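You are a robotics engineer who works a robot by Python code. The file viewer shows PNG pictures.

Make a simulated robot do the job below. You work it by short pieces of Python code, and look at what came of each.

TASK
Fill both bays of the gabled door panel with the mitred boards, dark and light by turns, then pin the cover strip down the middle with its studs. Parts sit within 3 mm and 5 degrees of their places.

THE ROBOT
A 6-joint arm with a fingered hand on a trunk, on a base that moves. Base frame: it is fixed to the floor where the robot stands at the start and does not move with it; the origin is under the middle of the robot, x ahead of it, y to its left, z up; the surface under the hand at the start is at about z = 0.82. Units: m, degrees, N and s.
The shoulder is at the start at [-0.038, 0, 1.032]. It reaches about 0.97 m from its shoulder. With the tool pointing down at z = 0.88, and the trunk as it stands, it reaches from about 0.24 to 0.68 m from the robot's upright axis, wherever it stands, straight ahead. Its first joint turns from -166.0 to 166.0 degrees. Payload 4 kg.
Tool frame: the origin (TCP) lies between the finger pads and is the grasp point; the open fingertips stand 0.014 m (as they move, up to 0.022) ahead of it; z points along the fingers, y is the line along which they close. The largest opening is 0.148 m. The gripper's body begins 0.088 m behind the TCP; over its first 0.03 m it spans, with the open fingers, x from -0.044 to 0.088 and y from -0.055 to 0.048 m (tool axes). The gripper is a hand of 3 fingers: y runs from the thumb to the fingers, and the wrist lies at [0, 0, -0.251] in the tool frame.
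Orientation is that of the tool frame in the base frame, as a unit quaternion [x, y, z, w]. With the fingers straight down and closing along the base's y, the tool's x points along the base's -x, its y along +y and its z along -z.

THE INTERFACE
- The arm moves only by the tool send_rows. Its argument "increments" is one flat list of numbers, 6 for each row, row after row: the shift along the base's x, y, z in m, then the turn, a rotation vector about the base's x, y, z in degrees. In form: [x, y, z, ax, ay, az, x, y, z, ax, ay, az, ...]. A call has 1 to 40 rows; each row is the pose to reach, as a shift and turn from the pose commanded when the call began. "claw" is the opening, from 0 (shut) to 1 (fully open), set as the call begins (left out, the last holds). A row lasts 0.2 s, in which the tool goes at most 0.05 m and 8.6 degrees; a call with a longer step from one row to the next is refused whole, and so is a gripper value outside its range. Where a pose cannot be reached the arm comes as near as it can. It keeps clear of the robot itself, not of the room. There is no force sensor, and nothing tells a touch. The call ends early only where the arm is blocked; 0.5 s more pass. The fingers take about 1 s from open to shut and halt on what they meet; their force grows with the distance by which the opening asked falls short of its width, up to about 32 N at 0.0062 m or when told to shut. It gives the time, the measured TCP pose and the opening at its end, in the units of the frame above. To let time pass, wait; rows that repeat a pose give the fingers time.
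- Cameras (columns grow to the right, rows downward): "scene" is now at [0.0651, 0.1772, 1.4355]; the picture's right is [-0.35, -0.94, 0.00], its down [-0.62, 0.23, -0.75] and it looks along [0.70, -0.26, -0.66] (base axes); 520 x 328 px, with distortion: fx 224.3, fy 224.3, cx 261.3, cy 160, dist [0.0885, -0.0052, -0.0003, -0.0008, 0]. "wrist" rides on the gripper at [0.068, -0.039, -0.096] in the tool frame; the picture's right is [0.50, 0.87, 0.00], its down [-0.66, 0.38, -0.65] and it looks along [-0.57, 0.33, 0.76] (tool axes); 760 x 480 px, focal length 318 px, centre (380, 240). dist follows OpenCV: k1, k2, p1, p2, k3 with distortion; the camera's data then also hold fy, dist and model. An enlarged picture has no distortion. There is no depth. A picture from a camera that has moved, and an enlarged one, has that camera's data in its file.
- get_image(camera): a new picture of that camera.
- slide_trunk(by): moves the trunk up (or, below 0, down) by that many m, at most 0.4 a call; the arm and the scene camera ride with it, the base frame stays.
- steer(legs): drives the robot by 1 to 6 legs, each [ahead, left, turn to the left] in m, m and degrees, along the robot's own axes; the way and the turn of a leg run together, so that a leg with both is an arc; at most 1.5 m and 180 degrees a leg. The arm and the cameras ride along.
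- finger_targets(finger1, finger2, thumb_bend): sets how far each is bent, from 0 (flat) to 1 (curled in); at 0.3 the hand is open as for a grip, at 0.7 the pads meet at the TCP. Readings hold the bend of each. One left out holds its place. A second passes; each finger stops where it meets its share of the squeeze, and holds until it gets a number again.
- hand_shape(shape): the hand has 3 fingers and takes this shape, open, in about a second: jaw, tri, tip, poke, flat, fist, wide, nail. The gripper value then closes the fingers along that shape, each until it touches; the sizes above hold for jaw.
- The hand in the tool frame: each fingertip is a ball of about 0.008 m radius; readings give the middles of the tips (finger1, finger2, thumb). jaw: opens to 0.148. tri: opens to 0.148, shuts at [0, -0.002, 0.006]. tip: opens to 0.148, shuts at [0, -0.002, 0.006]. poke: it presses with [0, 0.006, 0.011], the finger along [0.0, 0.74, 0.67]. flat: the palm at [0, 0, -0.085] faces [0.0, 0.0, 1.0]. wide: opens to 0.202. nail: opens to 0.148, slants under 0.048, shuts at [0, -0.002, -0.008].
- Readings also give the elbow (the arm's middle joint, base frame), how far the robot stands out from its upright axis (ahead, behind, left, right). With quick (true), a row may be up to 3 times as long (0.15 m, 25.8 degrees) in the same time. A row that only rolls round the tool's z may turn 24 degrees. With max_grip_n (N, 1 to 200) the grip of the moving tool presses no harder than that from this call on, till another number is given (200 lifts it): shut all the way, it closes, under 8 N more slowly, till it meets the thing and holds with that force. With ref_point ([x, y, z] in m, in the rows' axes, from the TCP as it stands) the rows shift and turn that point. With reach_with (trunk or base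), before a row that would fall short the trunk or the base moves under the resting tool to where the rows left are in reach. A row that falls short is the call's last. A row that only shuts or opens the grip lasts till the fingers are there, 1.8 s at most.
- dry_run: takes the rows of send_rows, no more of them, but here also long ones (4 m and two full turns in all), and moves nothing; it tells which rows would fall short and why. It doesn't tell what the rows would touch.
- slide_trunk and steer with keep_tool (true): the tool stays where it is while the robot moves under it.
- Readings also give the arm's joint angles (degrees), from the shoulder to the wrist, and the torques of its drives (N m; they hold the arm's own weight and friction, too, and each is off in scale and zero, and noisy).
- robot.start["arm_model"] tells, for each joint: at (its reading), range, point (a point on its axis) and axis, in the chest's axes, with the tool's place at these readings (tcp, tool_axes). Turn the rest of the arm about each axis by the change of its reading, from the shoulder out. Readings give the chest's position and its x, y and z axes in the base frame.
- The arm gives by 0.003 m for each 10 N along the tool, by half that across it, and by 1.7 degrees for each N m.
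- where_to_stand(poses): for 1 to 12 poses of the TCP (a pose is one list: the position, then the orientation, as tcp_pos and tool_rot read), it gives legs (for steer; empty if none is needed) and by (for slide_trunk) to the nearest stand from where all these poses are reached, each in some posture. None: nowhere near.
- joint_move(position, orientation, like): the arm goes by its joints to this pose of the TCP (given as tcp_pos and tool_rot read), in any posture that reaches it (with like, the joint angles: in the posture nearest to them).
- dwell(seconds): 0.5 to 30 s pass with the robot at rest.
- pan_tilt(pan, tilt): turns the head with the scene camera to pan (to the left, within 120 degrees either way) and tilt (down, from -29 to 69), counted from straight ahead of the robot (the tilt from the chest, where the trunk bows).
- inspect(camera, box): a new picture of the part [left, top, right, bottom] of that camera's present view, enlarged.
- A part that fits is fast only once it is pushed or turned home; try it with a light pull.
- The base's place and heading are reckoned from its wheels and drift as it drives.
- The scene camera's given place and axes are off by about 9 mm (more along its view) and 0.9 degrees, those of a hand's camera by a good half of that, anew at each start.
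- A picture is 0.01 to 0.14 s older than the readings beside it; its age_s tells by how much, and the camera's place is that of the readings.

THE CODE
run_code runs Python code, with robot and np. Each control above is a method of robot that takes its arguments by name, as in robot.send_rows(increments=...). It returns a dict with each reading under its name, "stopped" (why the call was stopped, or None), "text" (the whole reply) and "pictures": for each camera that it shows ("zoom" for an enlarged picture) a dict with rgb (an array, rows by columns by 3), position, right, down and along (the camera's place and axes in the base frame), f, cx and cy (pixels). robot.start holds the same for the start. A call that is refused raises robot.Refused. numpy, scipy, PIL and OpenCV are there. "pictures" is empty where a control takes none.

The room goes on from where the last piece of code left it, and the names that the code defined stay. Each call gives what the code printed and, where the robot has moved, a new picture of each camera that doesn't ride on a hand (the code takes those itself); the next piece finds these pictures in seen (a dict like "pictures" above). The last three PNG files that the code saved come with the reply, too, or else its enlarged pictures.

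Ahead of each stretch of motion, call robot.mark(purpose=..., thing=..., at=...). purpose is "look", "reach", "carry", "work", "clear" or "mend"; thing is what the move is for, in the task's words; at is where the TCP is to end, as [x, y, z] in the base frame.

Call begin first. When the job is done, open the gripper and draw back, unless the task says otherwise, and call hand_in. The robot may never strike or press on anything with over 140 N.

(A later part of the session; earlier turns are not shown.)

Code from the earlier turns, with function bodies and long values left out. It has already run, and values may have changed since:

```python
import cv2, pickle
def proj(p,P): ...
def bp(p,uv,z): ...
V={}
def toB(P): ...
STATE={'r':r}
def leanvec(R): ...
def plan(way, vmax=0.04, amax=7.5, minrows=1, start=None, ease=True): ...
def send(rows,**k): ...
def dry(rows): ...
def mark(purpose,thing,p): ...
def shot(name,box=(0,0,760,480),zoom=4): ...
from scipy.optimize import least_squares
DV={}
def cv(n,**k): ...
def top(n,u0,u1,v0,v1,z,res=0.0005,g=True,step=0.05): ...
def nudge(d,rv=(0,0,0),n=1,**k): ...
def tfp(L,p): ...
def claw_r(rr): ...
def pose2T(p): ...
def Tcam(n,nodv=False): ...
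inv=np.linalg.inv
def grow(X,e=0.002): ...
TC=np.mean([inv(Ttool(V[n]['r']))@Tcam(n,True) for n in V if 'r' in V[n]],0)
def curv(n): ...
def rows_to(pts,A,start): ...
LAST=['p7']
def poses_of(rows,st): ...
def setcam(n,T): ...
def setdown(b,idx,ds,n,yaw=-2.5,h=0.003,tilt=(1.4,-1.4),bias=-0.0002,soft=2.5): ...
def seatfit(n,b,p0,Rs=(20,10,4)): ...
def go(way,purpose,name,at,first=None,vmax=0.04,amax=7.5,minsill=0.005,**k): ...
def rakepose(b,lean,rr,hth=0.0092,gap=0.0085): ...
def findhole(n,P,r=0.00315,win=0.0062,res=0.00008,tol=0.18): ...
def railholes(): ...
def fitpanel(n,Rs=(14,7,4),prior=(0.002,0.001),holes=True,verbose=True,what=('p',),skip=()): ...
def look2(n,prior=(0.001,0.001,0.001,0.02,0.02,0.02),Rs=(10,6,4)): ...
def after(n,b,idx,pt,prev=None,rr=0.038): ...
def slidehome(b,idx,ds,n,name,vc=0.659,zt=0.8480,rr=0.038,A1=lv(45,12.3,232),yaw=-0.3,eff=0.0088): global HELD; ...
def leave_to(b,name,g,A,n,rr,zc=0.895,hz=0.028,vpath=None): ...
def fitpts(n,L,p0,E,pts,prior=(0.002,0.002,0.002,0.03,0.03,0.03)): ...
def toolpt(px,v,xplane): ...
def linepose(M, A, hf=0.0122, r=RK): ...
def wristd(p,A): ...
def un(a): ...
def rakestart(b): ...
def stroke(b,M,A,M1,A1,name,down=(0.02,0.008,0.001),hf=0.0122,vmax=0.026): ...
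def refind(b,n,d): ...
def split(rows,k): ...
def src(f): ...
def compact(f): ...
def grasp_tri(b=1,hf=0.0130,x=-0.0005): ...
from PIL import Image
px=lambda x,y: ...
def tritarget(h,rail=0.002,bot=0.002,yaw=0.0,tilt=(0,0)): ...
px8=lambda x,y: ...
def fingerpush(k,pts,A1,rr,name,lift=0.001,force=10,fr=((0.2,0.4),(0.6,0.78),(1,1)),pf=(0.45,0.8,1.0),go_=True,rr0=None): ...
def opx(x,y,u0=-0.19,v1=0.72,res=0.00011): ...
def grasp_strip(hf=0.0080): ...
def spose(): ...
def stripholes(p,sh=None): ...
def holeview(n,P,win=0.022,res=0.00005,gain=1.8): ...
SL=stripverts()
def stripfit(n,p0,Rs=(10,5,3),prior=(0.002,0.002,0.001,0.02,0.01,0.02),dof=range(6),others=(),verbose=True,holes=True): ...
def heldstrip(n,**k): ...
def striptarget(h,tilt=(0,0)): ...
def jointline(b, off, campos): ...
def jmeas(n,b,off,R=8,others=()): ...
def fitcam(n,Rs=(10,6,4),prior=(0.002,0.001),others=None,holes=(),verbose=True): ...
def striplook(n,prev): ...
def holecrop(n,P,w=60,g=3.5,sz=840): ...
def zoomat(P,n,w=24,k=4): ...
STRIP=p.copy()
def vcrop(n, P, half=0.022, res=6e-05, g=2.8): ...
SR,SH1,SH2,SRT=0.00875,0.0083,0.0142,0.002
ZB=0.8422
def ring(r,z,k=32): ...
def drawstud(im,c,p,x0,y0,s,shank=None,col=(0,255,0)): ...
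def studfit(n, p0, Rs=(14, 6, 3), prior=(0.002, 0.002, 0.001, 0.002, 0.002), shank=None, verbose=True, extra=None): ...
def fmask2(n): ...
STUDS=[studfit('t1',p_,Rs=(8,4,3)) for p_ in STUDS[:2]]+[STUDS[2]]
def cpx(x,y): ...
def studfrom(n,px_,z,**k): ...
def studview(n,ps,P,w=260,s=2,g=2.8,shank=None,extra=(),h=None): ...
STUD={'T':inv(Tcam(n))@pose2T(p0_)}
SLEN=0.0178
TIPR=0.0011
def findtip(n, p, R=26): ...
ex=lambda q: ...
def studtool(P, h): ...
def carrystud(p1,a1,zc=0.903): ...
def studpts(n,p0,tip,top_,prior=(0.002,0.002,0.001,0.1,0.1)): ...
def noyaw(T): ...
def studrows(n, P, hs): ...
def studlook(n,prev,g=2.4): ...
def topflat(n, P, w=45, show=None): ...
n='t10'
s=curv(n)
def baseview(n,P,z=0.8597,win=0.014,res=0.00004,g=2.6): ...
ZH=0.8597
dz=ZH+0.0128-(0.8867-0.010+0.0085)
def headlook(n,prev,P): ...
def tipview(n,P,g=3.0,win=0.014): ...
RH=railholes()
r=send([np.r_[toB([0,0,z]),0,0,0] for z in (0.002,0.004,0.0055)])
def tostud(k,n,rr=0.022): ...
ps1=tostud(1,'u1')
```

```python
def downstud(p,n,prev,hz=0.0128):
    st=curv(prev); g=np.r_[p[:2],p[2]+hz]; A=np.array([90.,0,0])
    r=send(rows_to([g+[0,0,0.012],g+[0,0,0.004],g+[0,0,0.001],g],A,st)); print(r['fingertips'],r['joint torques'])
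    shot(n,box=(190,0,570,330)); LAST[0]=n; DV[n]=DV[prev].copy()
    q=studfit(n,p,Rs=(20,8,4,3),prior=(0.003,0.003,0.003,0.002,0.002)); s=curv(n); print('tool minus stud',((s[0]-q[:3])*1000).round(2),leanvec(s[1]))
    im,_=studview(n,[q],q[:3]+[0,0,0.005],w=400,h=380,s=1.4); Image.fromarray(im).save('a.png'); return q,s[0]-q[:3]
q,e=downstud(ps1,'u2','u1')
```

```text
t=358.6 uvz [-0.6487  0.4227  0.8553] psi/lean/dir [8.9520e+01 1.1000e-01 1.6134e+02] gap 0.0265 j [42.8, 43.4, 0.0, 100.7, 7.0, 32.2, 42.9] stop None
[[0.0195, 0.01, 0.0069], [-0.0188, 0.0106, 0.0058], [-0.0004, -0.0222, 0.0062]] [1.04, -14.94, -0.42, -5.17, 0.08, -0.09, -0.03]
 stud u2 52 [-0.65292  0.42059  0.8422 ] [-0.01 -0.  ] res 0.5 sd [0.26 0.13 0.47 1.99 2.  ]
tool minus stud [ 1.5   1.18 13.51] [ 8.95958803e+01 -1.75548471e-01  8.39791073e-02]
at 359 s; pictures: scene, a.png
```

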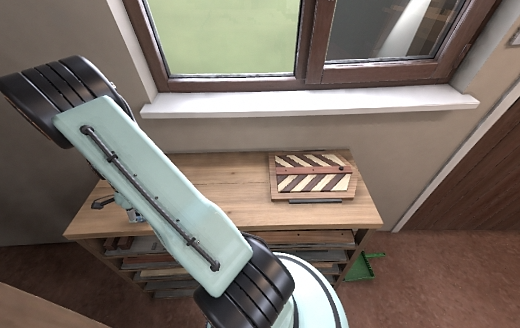

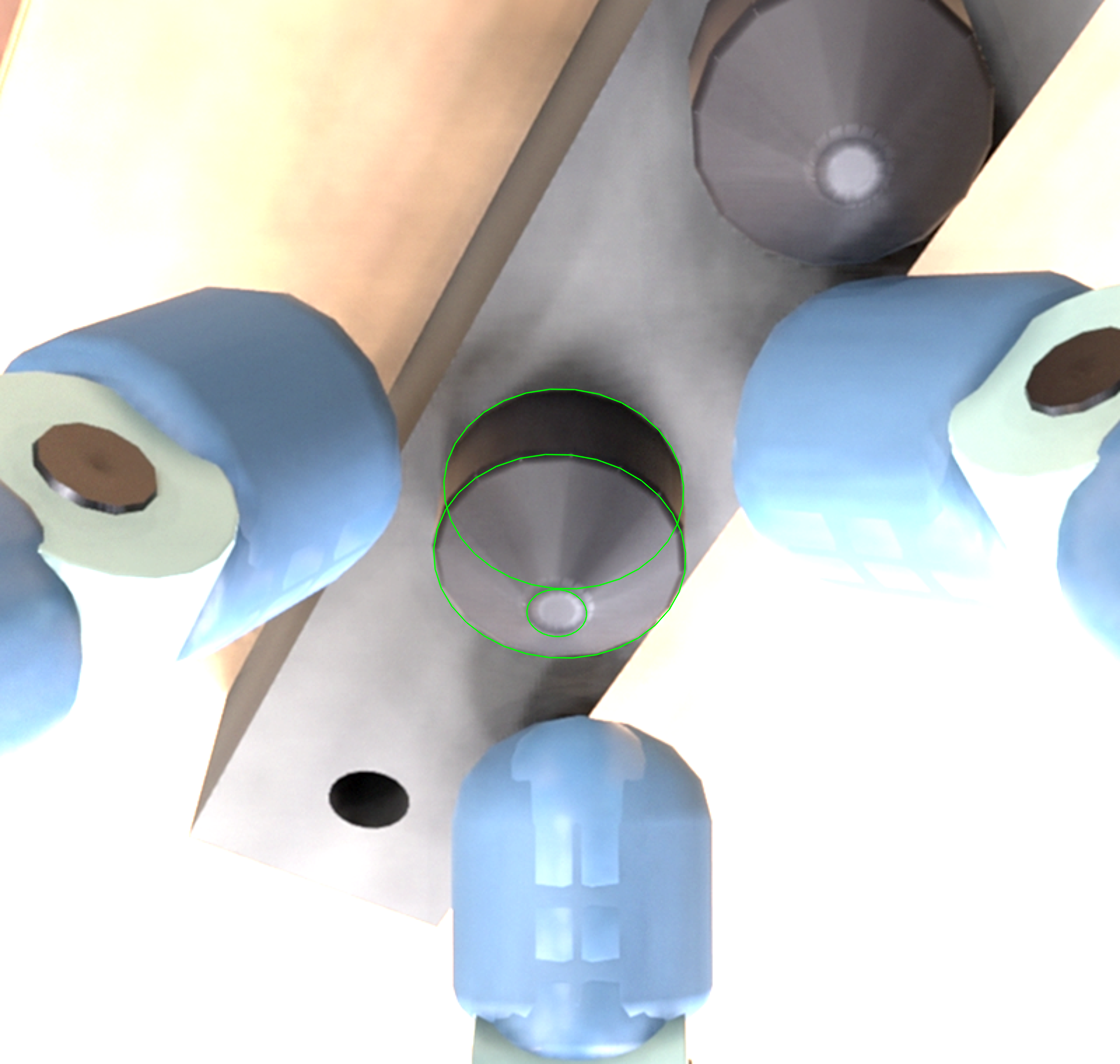

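```python
def takestud(q,d,n1,n2,prev,dest):
    r=send([np.r_[toB(d),0,0,0]]*2,claw=0.0,max_grip_n=3); print(r['fingertips'],r['joint torques'])
    shot(n1,box=(190,0,570,330)); DV[n1]=DV[prev].copy(); p=studfit(n1,q,Rs=(14,6,3),prior=(0.002,0.002,0.001,0.02,0.02)); s=curv(n1); e=s[0]-p[:3]
    print('tool minus stud',(e*1000).round(2)); STUD['T']=inv(Tcam(n1))@pose2T(p); LAST[0]=n1
    rad=[np.hypot(t[0],t[1]) for t in r['fingertips']]
    if max(rad)>0.0185 or e[2]>0.0137:
        im,_=studview(n1,[p],p[:3],w=300,h=300,s=2.0,g=3); Image.fromarray(im).save('a.png'); print('check grip',rad); return None
    mark('carry','stud',np.r_[dest[:2],0.8725])
    r=send([np.r_[toB([0,0,z]),0,0,0] for z in (0.003,0.009,0.016,0.024,0.032)]); print(r['fingertips'],r['joint torques'])
    shot(n2,box=(190,0,570,330)); LAST[0]=n2; DV[n2]=DV[prev].copy()
    p=studfit(n2,noyaw(Tcam(n2)@STUD['T']),Rs=(12,6,3),prior=(0.002,0.002,0.001,0.03,0.03)); STUD['T']=inv(Tcam(n2))@pose2T(p); STUD['p']=p
    s=curv(n2); print('tool minus stud',((s[0]-p[:3])*1000).round(2),leanvec(s[1]))
    im,k=studview(n2,[p],p[:3]+[0,0,-0.006],w=300,h=300,s=2.0,shank=(TIPR,SLEN),g=3); Image.fromarray(im).save('a.png'); return k
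k_=takestud(q,[-0.0009,-0.0008,-0.0014],'u3','u4','u2',RH[1])
```

```text
t=359.5 uvz [-0.6504  0.4206  0.8554] psi/lean/dir [8.9520e+01 1.6000e-01 2.0634e+02] gap 0.0103 j [42.6, 43.5, 0.0, 100.6, 6.8, 32.1, 43.3] stop None
[[0.0132, 0.0085, 0.0072], [-0.0137, 0.0081, 0.0078], [-0.0002, -0.0147, 0.0068]] [0.69, -13.04, -0.31, -4.57, 0.11, 0.03, -0.04]
 stud u3 21 [-0.65194  0.421    0.84174] [0.07 0.05] res 0.26 sd [ 0.33  0.22  0.53 19.   19.82]
tool minus stud [ 0.23 -1.28 14.1 ]
check grip [np.float64(0.0157), np.float64(0.01591540134586621), np.float64(0.01470136048126159)]
at 359 s; pictures: scene, a.png
```

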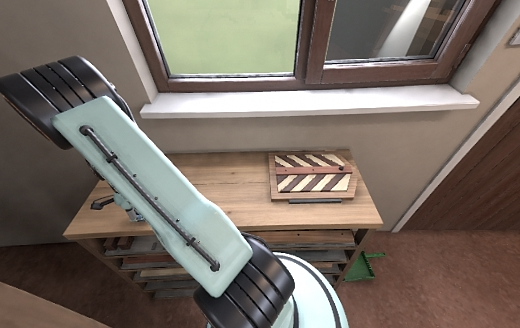

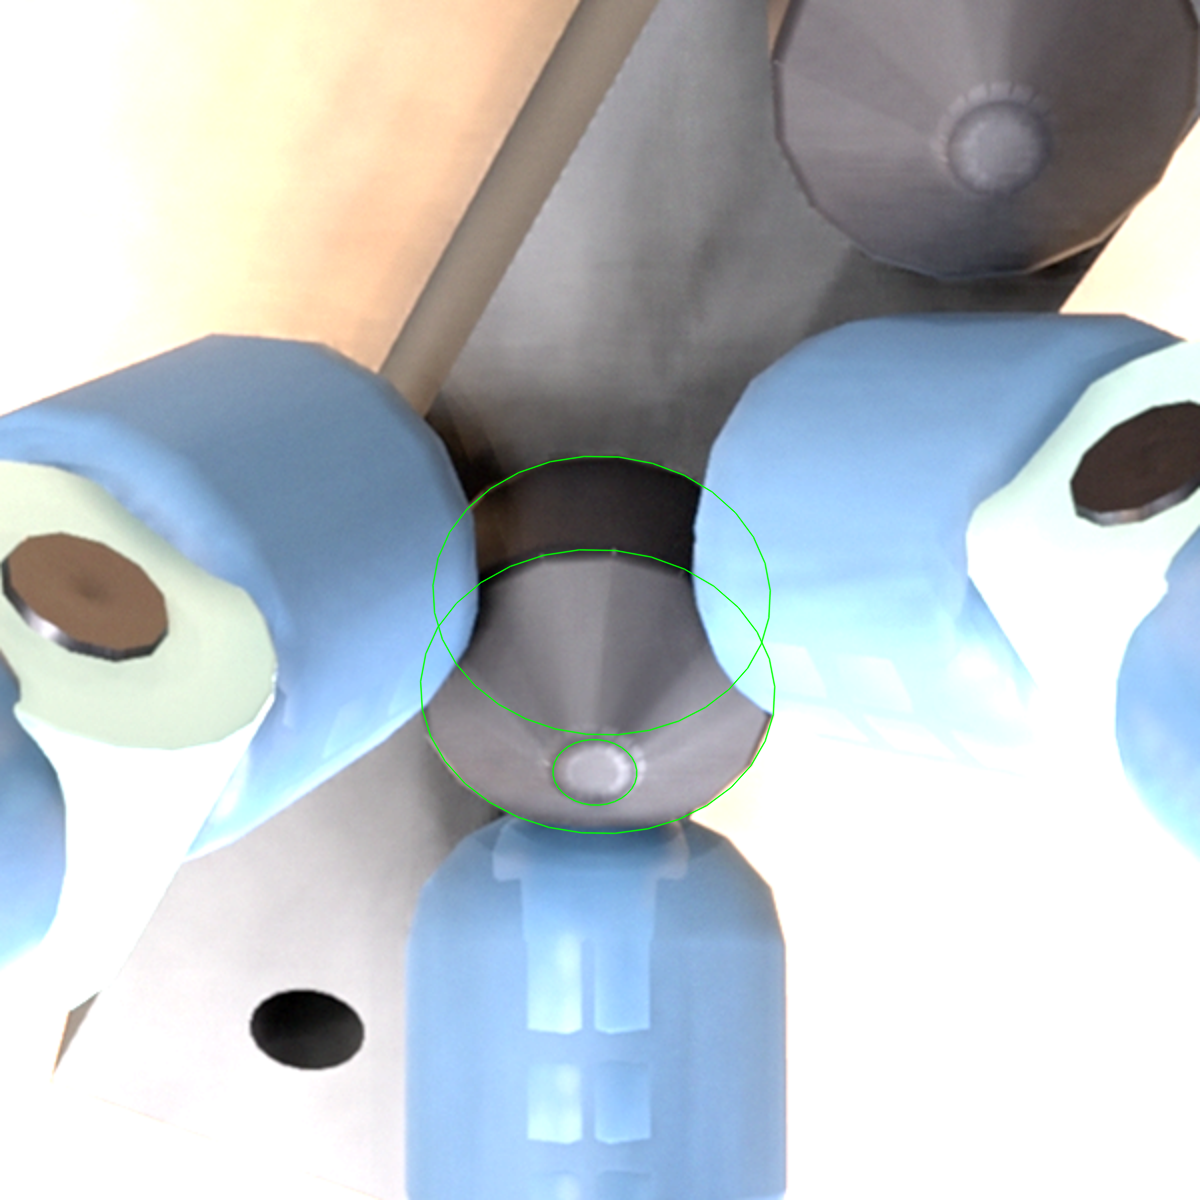

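```python
def liftstud(n2,prev,dest):
    mark('carry','stud',np.r_[dest[:2],0.8725])
    r=send([np.r_[toB([0,0,z]),0,0,0] for z in (0.002,0.006,0.013,0.023,0.033)]); print(r['fingertips'],r['joint torques'])
    shot(n2,box=(190,0,570,330)); LAST[0]=n2; DV[n2]=DV[prev].copy()
    p=studfit(n2,noyaw(Tcam(n2)@STUD['T']),Rs=(12,6,3),prior=(0.002,0.002,0.001,0.03,0.03)); STUD['T']=inv(Tcam(n2))@pose2T(p); STUD['p']=p
    s=curv(n2); print('tool minus stud',((s[0]-p[:3])*1000).round(2),leanvec(s[1]))
    im,k=studview(n2,[p],p[:3]+[0,0,-0.006],w=300,h=300,s=2.0,shank=(TIPR,SLEN),g=3); Image.fromarray(im).save('a.png'); return k
x0,y0,sc_=liftstud('u4','u3',RH[1])
```

```text
t=361.0 uvz [-0.6502  0.4204  0.8874] psi/lean/dir [8.9520e+01 1.1000e-01 1.6134e+02] gap 0.0123 j [42.8, 39.6, 0.0, 101.3, 6.5, 35.4, 43.6] stop None
[[0.0148, 0.0077, 0.0056], [-0.013, 0.0078, 0.0057], [0.0001, -0.0146, 0.0059]] [0.74, -14.01, -0.29, -5.75, 0.03, -0.11, -0.01]
 stud u4 20 [-0.65219  0.42063  0.87391] [-0.17  0.42] res 0.51 sd [ 0.37  0.21  0.5  28.45 28.52]
tool minus stud [ 0.07 -1.42 13.84] [ 8.96445579e+01 -1.70075228e-02  3.34243516e-02]
at 361 s; pictures: scene, a.png
```

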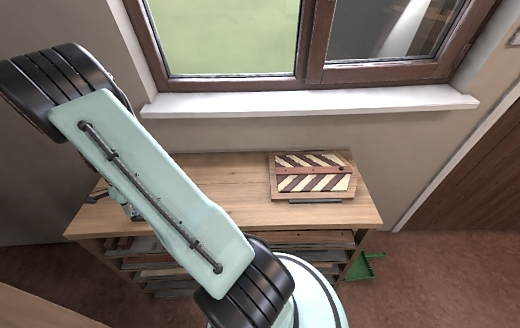

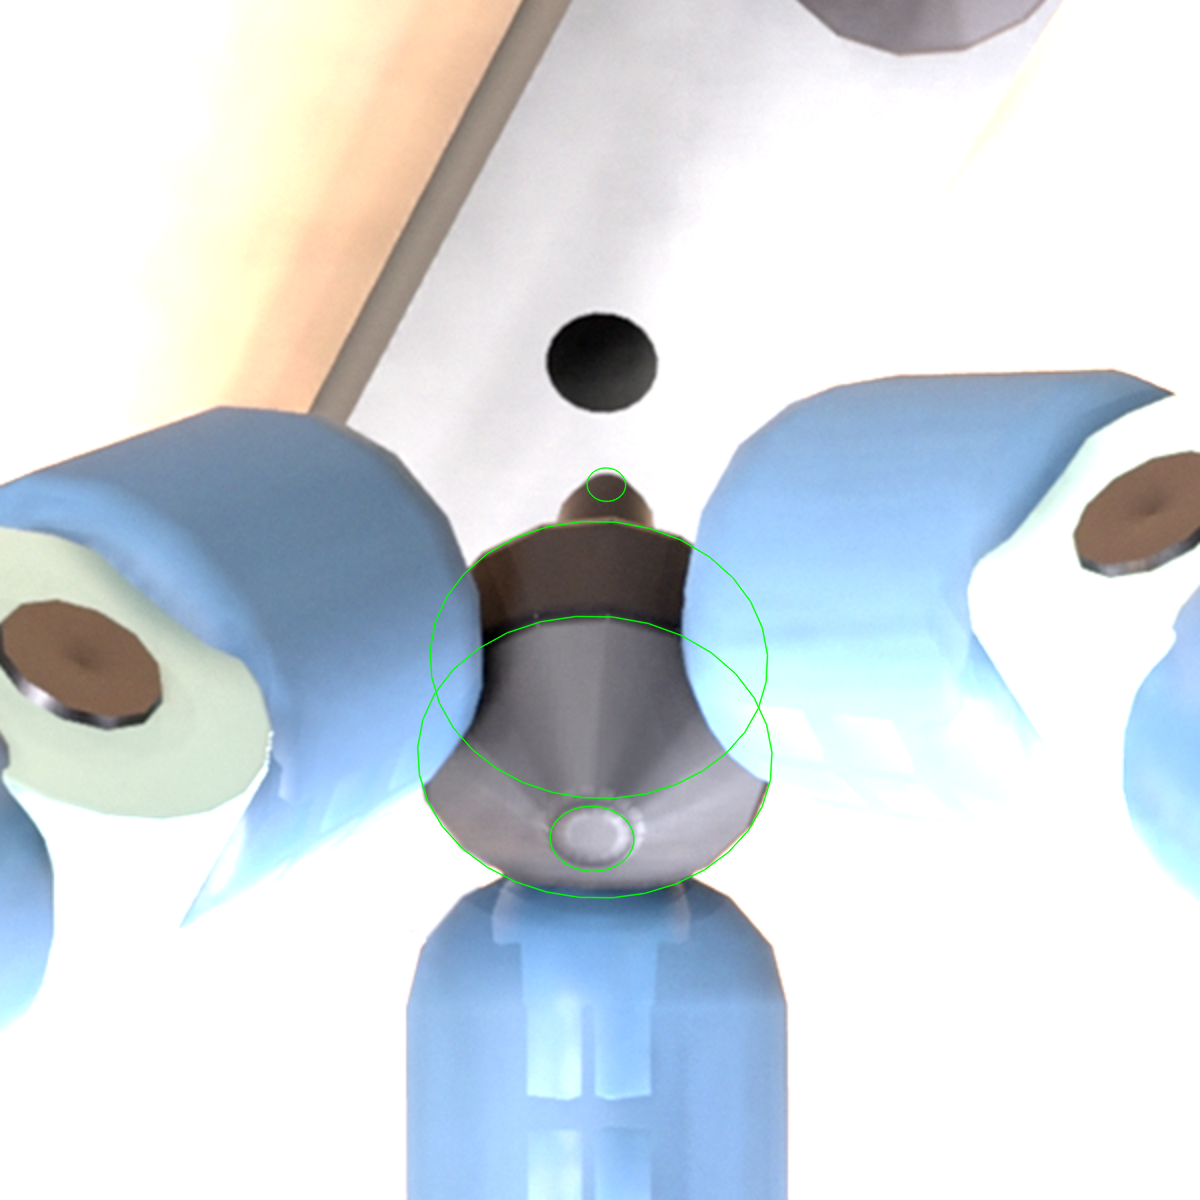

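```python
p=studpts('u4',STUD['p'],cpx(606,473+17),cpx(594,837),prior=(0.002,0.002,0.001,0.04,0.04))
ZTOP=0.8597
def carrystud(p1,a1,zc=0.904):
    st=curv(LAST[0]); p0=st[0]; a0=leanvec(st[1]); e=p1-p0; e[2]=0; e/=np.linalg.norm(e)
    way=[(np.r_[(p0+e*0.04)[:2],zc-0.005],a0+(a1-a0)*0.2),(np.r_[(p0+e*0.12)[:2],zc],a1),(np.r_[(p1-e*0.04)[:2],zc],a1),(p1,a1)]
    rows=plan(way,start=st,vmax=0.036); dr=dry(rows); assert dr['text'].startswith('every'),dr['text']
    r=send(rows); print(r['fingertips'],r['joint torques'])
def hoverlook(n,k):
    shot(n); LAST[0]=n; fitcam(n,Rs=(20,8,4),others=[grow(tfp(SL,STRIP))])
    ps_=noyaw(Tcam(n)@STUD['T']); STUD['p']=ps_
    im,kk=studview(n,[ps_],ps_[:3]+[0,0,-0.008],w=300,h=300,s=2.0,shank=(TIPR,SLEN),g=2.2,extra=[(ring(0.0034,0)+np.r_[RH[k][:2],ZTOP],(0,255,255))]); Image.fromarray(im).save('a.png'); return kk
p1,a1=studtool(RH[1],0.0055); print(p1,a1); carrystud(p1,a1)
x0,y0,sc_=hoverlook('u5',1)
```

```text
stud u4 20 [-0.65214  0.4207   0.87392] [ 0.09 -0.43] res 0.65 sd [0.31 0.16 0.49 4.88 5.76]
[-0.01351308  0.60018372  0.89683896] [90.          0.41133045  0.12144093]
21 rows: every row is in reach
t=365.6 uvz [-0.0101  0.6012  0.8951] psi/lean/dir [90.14  0.16 26.65] gap 0.011 j [117.0, 52.8, 0.0, 84.9, 7.1, 45.2, -31.2] stop None
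[[0.0129, 0.0072, 0.0057], [-0.013, 0.0078, 0.0057], [0.0002, -0.0136, 0.007]] [0.95, -16.17, -0.36, -6.63, -0.02, -0.05, 0.04]
u5 [ 0.28 -0.99  0.22  0.46 -0.17  0.51] sd [0.83 0.6  0.77 0.17 0.17 0.09] [('p32', [0.0, -0.4]), ('p34', [-0.5, 0.3]), ('p38', [-0.7, 0.9]), ('p40', [-0.0, -0.4]), ('b14', [0.1, -0.6]), ('b10', [0.7, 0.3]), ('b15', [-0.0, -0.2]), ('b9', [0.2, 0.5]), ('b11', [0.2, 0.3])]
at 366 s; pictures: scene, a.png
```

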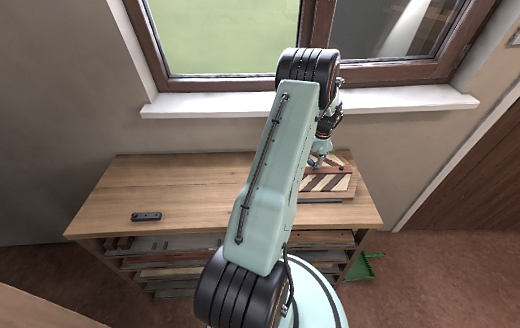

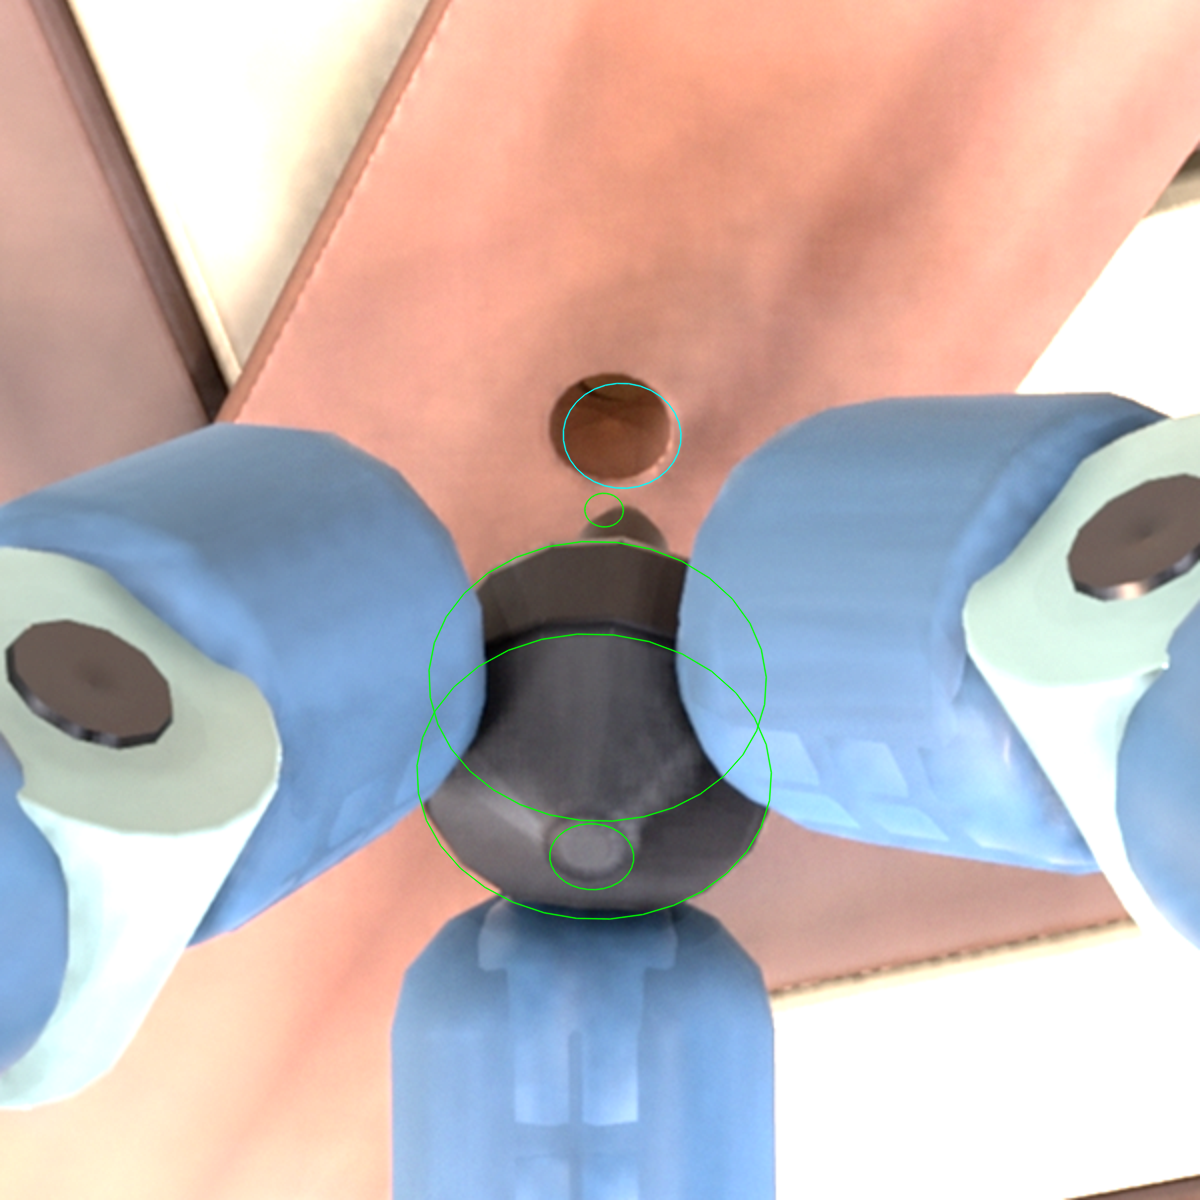

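```python
import inspect as _i
p=studpts('u5',STUD['p'],cpx(625,524),cpx(590,850))
hole=bp(cv('u5'),np.array([cpx(610,426)]),ZTOP)[0]
print(p,hole,RH[1])
tip=(pose2T(STUD['p'])@np.r_[0,0,-SLEN,1])[:3]; print('tip',tip,(tip-np.r_[RH[1][:2],ZTOP])*1000)
P=(hole[:2]*0.6+RH[1][:2]*0.4)
rows=studrows('u5',P,[(0.0035,0.6),(0.002,1),(-0.001,1),(-0.006,1),(-0.011,1),(-0.0155,1)])
print(rows.round(4))
im,kk=studview('u5',[STUD['p']],STUD['p'][:3]+[0,0,-0.008],w=300,h=300,s=2.0,shank=(TIPR,SLEN),g=2.2,extra=[(ring(0.0034,0)+np.r_[RH[1][:2],ZTOP],(0,255,255))]); Image.fromarray(im).save('a.png')
```

```text
 stud u5 21 [-0.01087  0.60262  0.88109] [ 3.15 -1.04] res 0.6 sd [0.3  0.16 0.48 4.83 5.72]
[-0.01087465  0.60262256  0.88109323  0.0549809  -0.01819784  0.        ] [-0.01388212  0.6007541   0.8597    ] [-0.01364165  0.60165375  0.85002409]
tip [-0.01055091  0.60360068  0.86332308] [3.09074879 1.9469234  3.62307648]
[[ 1.2000e-03  2.0000e-03 -0.0000e+00  1.8878e+00  6.3260e-01  0.0000e+00]
 [ 1.7000e-03  2.2000e-03 -1.5000e-03  3.1463e+00  1.0543e+00  0.0000e+00]
 [ 1.7000e-03  2.2000e-03 -4.5000e-03  3.1463e+00  1.0543e+00  0.0000e+00]
 [ 1.7000e-03  2.2000e-03 -9.5000e-03  3.1463e+00  1.0543e+00  0.0000e+00]
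 [ 1.7000e-03  2.2000e-03 -1.4500e-02  3.1463e+00  1.0543e+00  0.0000e+00]
 [ 1.7000e-03  2.2000e-03 -1.9000e-02  3.1463e+00  1.0543e+00  0.0000e+00]]
at 366 s; pictures: a.png
```

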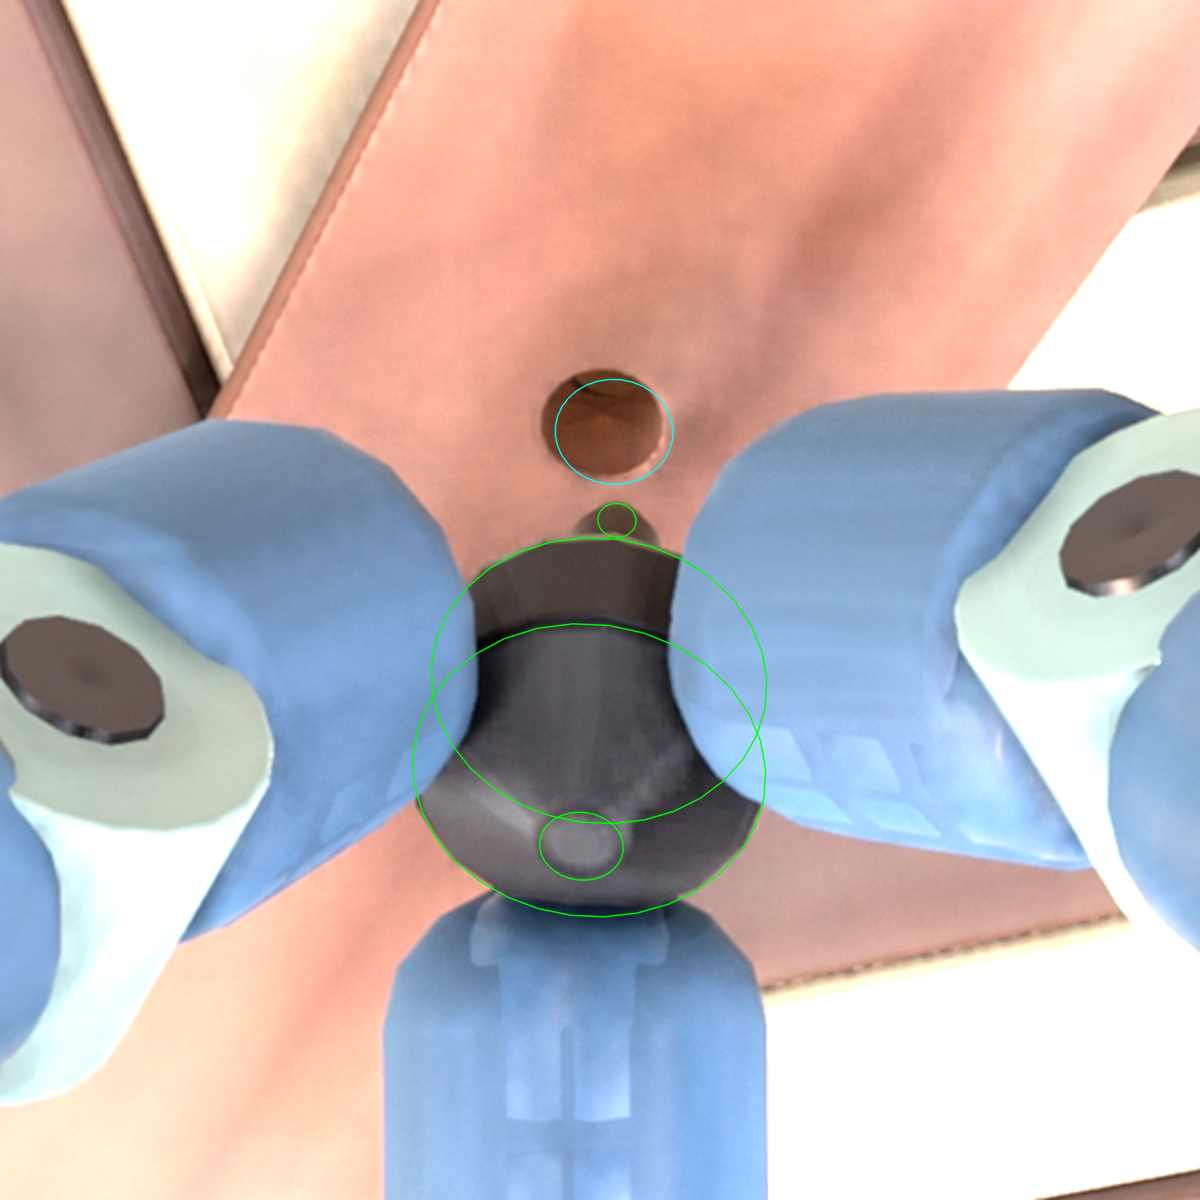

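```python
mark('work','stud',np.r_[RH[1][:2],0.8725])
r=send(rows); print(r['fingertips'],r['joint torques'])
p,kk=studlook('u6','u5')
print(((p[:3]-np.r_[RH[1][:2],ZTOP])*1000).round(2))
```

```text
t=367.9 uvz [-0.0121  0.6007  0.8763] psi/lean/dir [90.03  3.34 65.69] gap 0.0101 j [116.6, 56.3, 0.0, 81.3, 6.6, 48.4, -30.3] stop None
[[0.0118, 0.0055, 0.0055], [-0.012, 0.0074, 0.0055], [-0.0007, -0.012, 0.007]] [1.54, -16.14, -0.32, -6.93, 0.01, 0.17, -0.06]
u6 [ 0.69 -1.71  0.61 -0.5  -0.76 -0.27] sd [0.7  0.53 0.69 0.14 0.14 0.09] [('p32', [0.1, -0.6]), ('p34', [-0.5, 0.2]), ('p38', [-0.4, 0.8]), ('p40', [0.1, -0.4]), ('b14', [0.2, -0.6]), ('b10', [0.6, 0.3]), ('b15', [0.0, -0.3]), ('b9', [0.2, 0.5]), ('b11', [0.3, 0.3])]
 stud u6 10 [-0.01558  0.6019   0.86215] [ 0.08 -0.04] res 0.92 sd [ 1.04  0.36  1.42 59.55 57.2 ]
head over strip 2.45 tips [[-0.0103, 0.0036, 0.0092], [0.0135, 0.0055, 0.0085], [0.0022, -0.014, 0.0083]] tcp [-0.0139  0.6002  0.8768]
[-1.94  0.24  2.45]
at 368 s; pictures: scene, a.png
```

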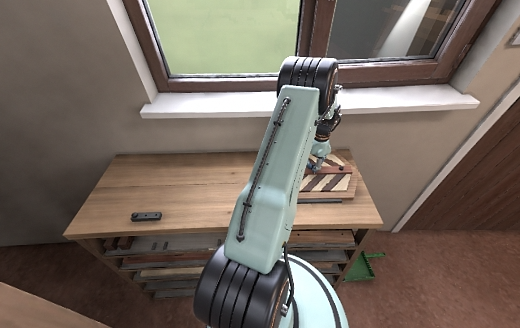

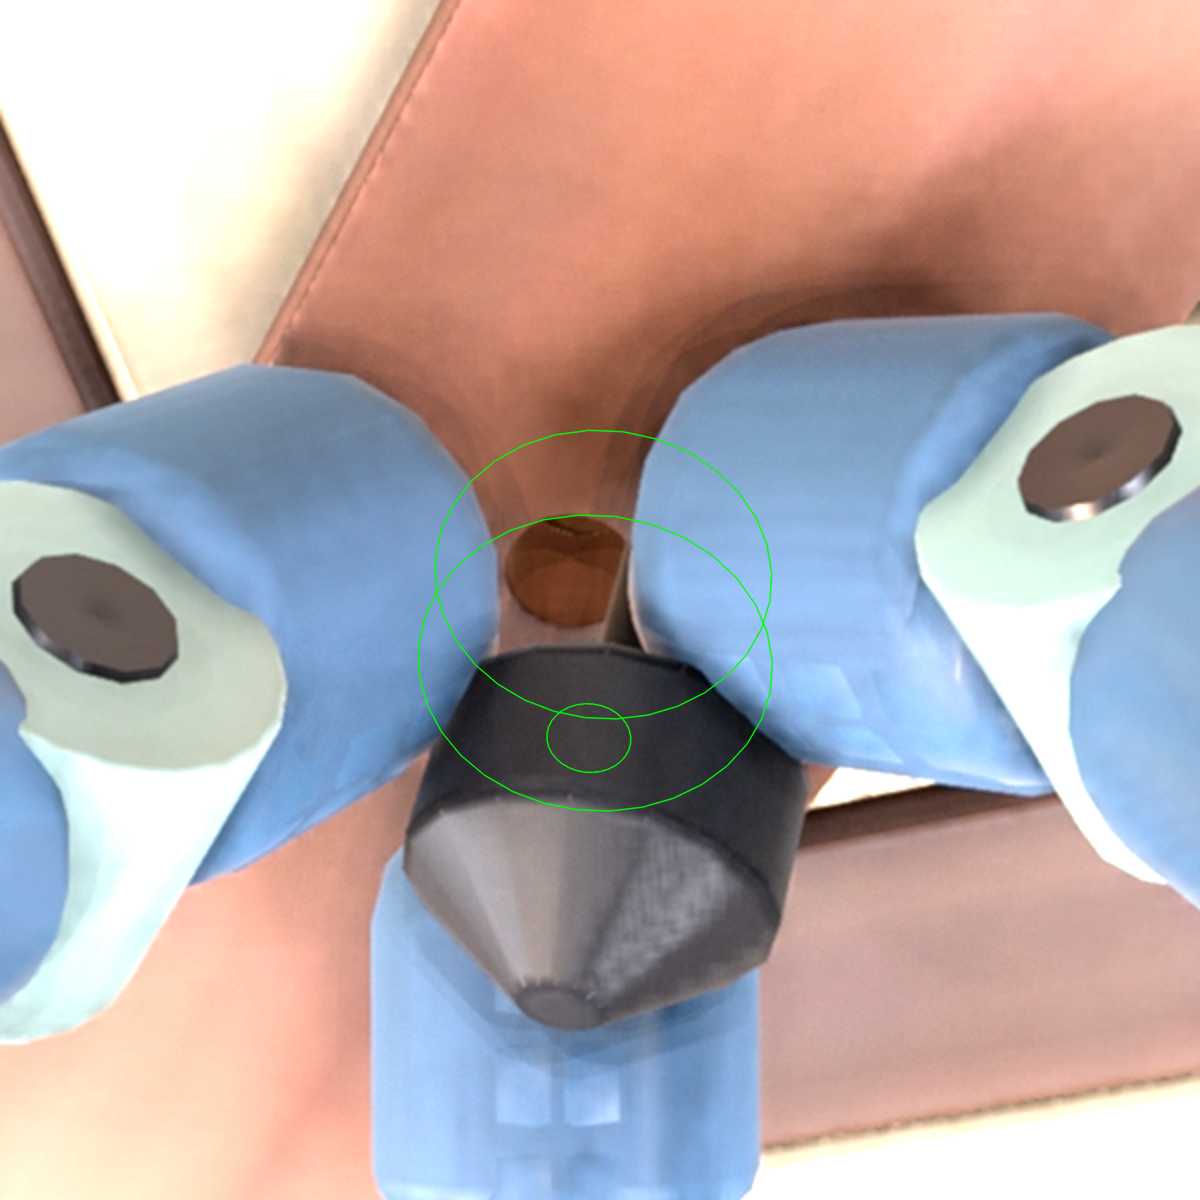

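```python
print(SH2,SLEN,TIPR)
x0,y0,sc_=kk
c=cv('u6')
print(kk)
im=np.array(Image.fromarray(V['u6']['rgb']).crop((x0+100,y0+200,x0+500,y0+560))).astype(float); im=np.clip(255*(im/255*3.5)**0.8,0,255).astype(np.uint8); Image.fromarray(im).resize((1200,1080),Image.BICUBIC).save('a.png')
```

```text
0.0142 0.0178 0.0011
(np.int64(1189), np.int64(525), 2.0)
at 368 s; pictures: a.png
```

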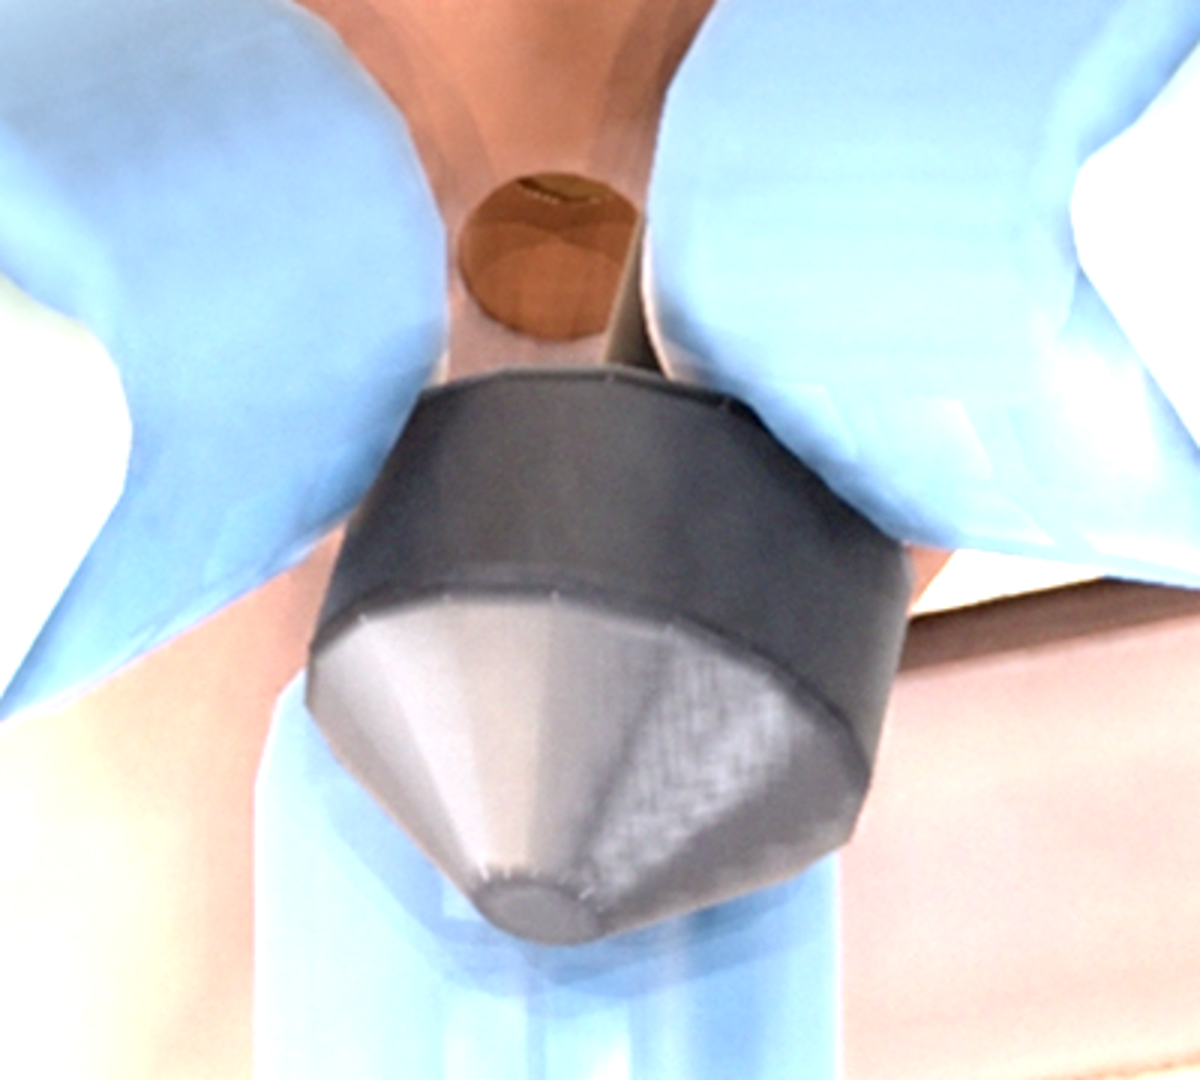

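```python
def cp3(x,y): return np.array([x0+100+(x+0.5)/3-0.5,y0+200+(y+0.5)/3-0.5])
def ringdist(c,X,pts):
    uv=proj(c,X)[0]; out=[]
    a=uv; b=np.roll(uv,-1,0); d=b-a
    for q in pts:
        t=np.clip(((q-a)*d).sum(1)/(d*d).sum(1),0,1); e=q-(a+t[:,None]*d); i=np.argmin((e*e).sum(1)); out.append((e[i,0]*d[i,1]-e[i,1]*d[i,0])/np.linalg.norm(d[i]))
    return np.array(out)
def ringfit(n,p0,topc,rim,base,extra=None):
    c=cv(n)
    def f(x):
        q=np.r_[x,0]
        return np.r_[(proj(c,tfp(np.array([[0,0,SH2]]),q))[0][0]-topc),ringdist(c,tfp(ring(SR,SH1,96),q),rim),ringdist(c,tfp(ring(SR,0,96),q),base),extra(q) if extra else []]
    s_=least_squares(f,p0[:5],x_scale=[0.001]*3+[0.05]*2); sd=np.sqrt(np.diag(np.linalg.inv(s_.jac.T@s_.jac)))
    print(s_.x[:3].round(4),np.degrees(s_.x[3:]).round(1),'res',s_.fun.round(1),'sd',(sd*1000).round(2)); return np.r_[s_.x,0]
rim=[cp3(*q) for q in [(320,645),(365,615),(448,593),(555,593),(670,620),(800,682),(860,742),(870,790),(850,842),(305,690)]]
base=[cp3(*q) for q in [(420,392),(500,369),(608,366),(730,398),(913,575)]]
p=ringfit('u6',np.r_[-0.01,0.602,0.876,-0.2,0.2],cp3(538,908),rim,base)
Ts=pose2T(p); tip=(Ts@np.r_[0,0,-SLEN,1])[:3]; hole=bp(cv('u6'),np.array([cp3(556,256)]),ZTOP)[0]
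print('axis',Ts[:3,2].round(3),np.degrees(np.arccos(Ts[2,2])),'tip-hole',((tip-hole)*1000).round(2),'base-hole',((p[:3]-hole)*1000).round(2),'hole-RH',((hole-RH[1])*1000).round(2))
Tt=Tcam('u6')@inv(TC)
print('tips-hole',[(((Tt@np.r_[t,1])[:3]-hole)*1000).round(1).tolist() for t in STATE['r']['fingertips']])
print('tips in stud',[((inv(Ts)@Tt@np.r_[t,1])[:3]*1000).round(1).tolist() for t in STATE['r']['fingertips']])
im,k2=studview('u6',[p],p[:3]+[0,0,-0.004],w=300,h=300,s=2.0,shank=(TIPR,SLEN),g=3,extra=[(tfp(ring(0.00265,-0.002),p),(255,255,0)),(tfp(ring(0.00265,-0.010),p),(255,255,0))]); Image.fromarray(im).save('a.png')
```

```text
[-0.0158  0.6039  0.8764] [-1.5 22.4] res [ 2.3  2.9 -1.1  0.5  0.7  0.3  0.4 -1.2 -2.6 -1.1 -0.8 -1.1 -0.9  1.1
  1.1  2.3 -0.6] sd [ 0.23  0.14  0.35  7.25 11.06]
axis [0.381 0.026 0.924] 22.466757223535208 tip-hole [-8.73  2.62  0.21] base-hole [-1.94  3.08 16.66] hole-RH [-0.19 -0.88  9.68]
tips-hole [[-12.0, 4.7, 11.6], [11.7, 6.6, 11.0], [0.5, -12.9, 10.7]]
tips in stud [[-7.4, 1.8, -8.5], [14.8, 3.6, 0.0], [4.6, -15.8, -5.0]]
at 368 s; pictures: a.png
```

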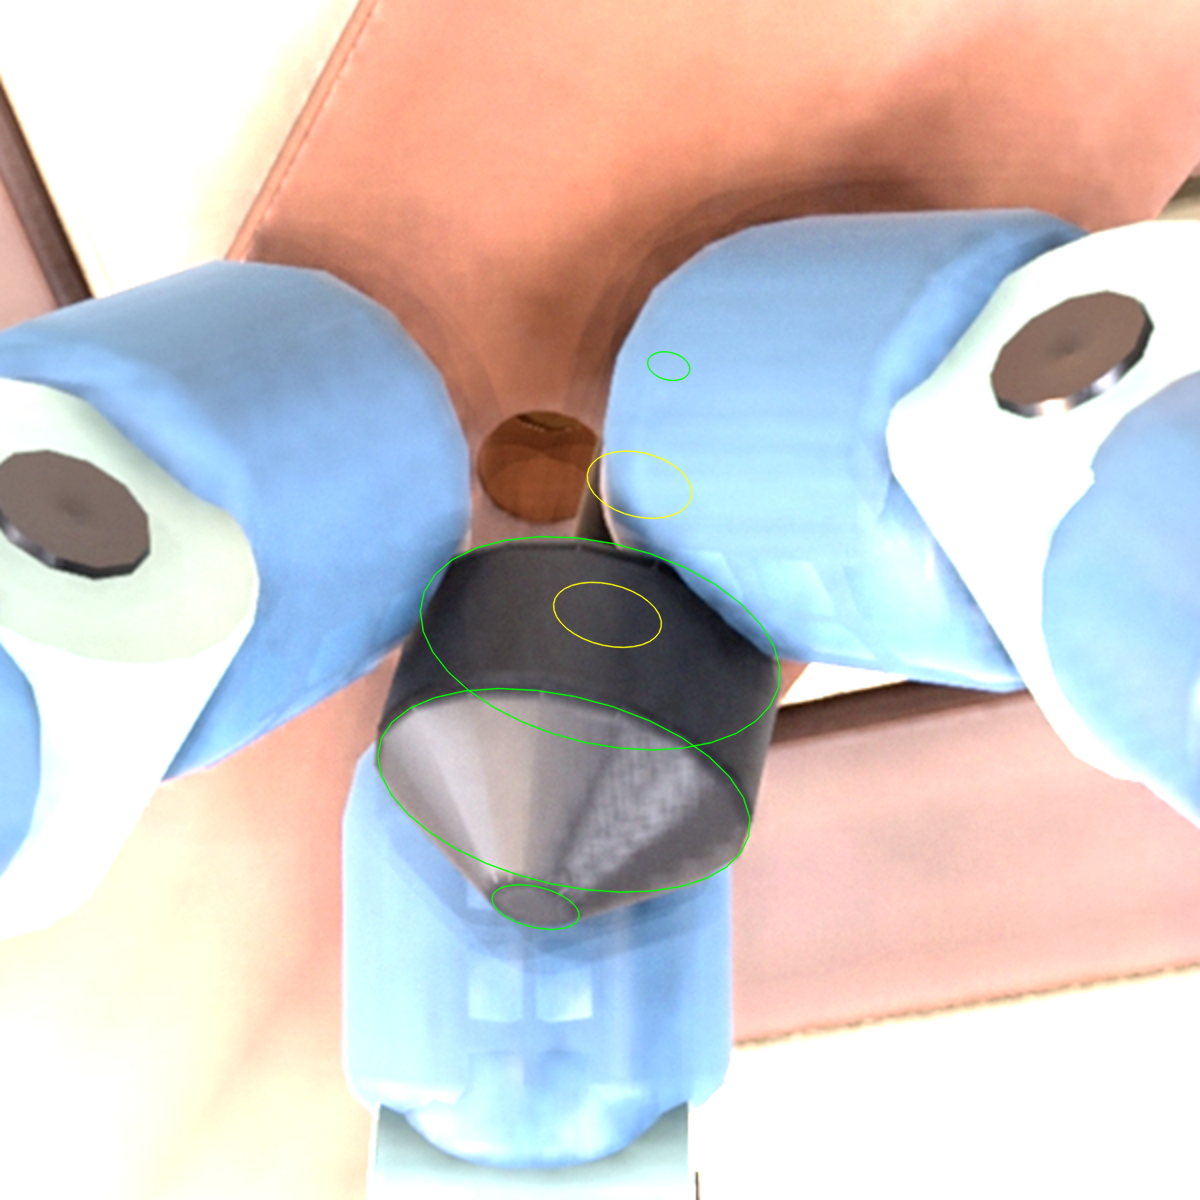

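```python
STUD['p']=p; STUD['T']=inv(Tcam('u6'))@pose2T(p); HOLE1=hole.copy()
mark('mend','stud',curv('u6')[0]+[0,0,0.005])
r=nudge([0,0,0.005],n=3); print(r['fingertips'],r['joint torques'])
def cradlelook(n,prev,g=3.0):
    shot(n); LAST[0]=n; DV[n]=DV[prev].copy(); fitcam(n,Rs=(14,8,4),others=[grow(tfp(SL,STRIP))])
    q=noyaw(Tcam(n)@STUD['T'])
    im,k=studview(n,[],q[:3]+[0,0,-0.003],w=200,h=200,s=3.0,g=g); im0=im.copy()
    drawstud(im,cv(n),q,k[0],k[1],k[2],(TIPR,SLEN)); Image.fromarray(im).save('a.png'); print('tcp',curv(n)[0].round(4),leanvec(curv(n)[1]).round(2)); return q,k
q,kk=cradlelook('u7','u6'); x0,y0,sc_=kk
```

```text
t=368.8 uvz [-0.0136  0.6003  0.8818] psi/lean/dir [90.03  3.34 65.69] gap 0.0101 j [116.6, 55.7, 0.0, 81.5, 6.5, 48.8, -30.2] stop None
[[0.0124, 0.0062, 0.0066], [-0.0133, 0.0069, 0.0069], [-0.0007, -0.012, 0.007]] [1.85, -16.3, -0.12, -6.91, 0.01, 0.17, -0.06]
u7 [ 0.41 -0.75  0.05 -0.49 -0.89 -1.14] sd [0.72 0.55 0.7  0.15 0.14 0.09] [('p32', [0.0, -0.5]), ('p34', [-0.4, 0.3]), ('p38', [-0.4, 0.9]), ('p40', [0.1, -0.4]), ('b14', [0.1, -0.6]), ('b10', [0.6, 0.3]), ('b15', [-0.1, -0.4]), ('b9', [0.2, 0.4]), ('b11', [0.3, 0.3])]
tcp [-0.0145  0.6001  0.8817] [90.1   1.39  3.  ]
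at 369 s; pictures: scene, a.png
```

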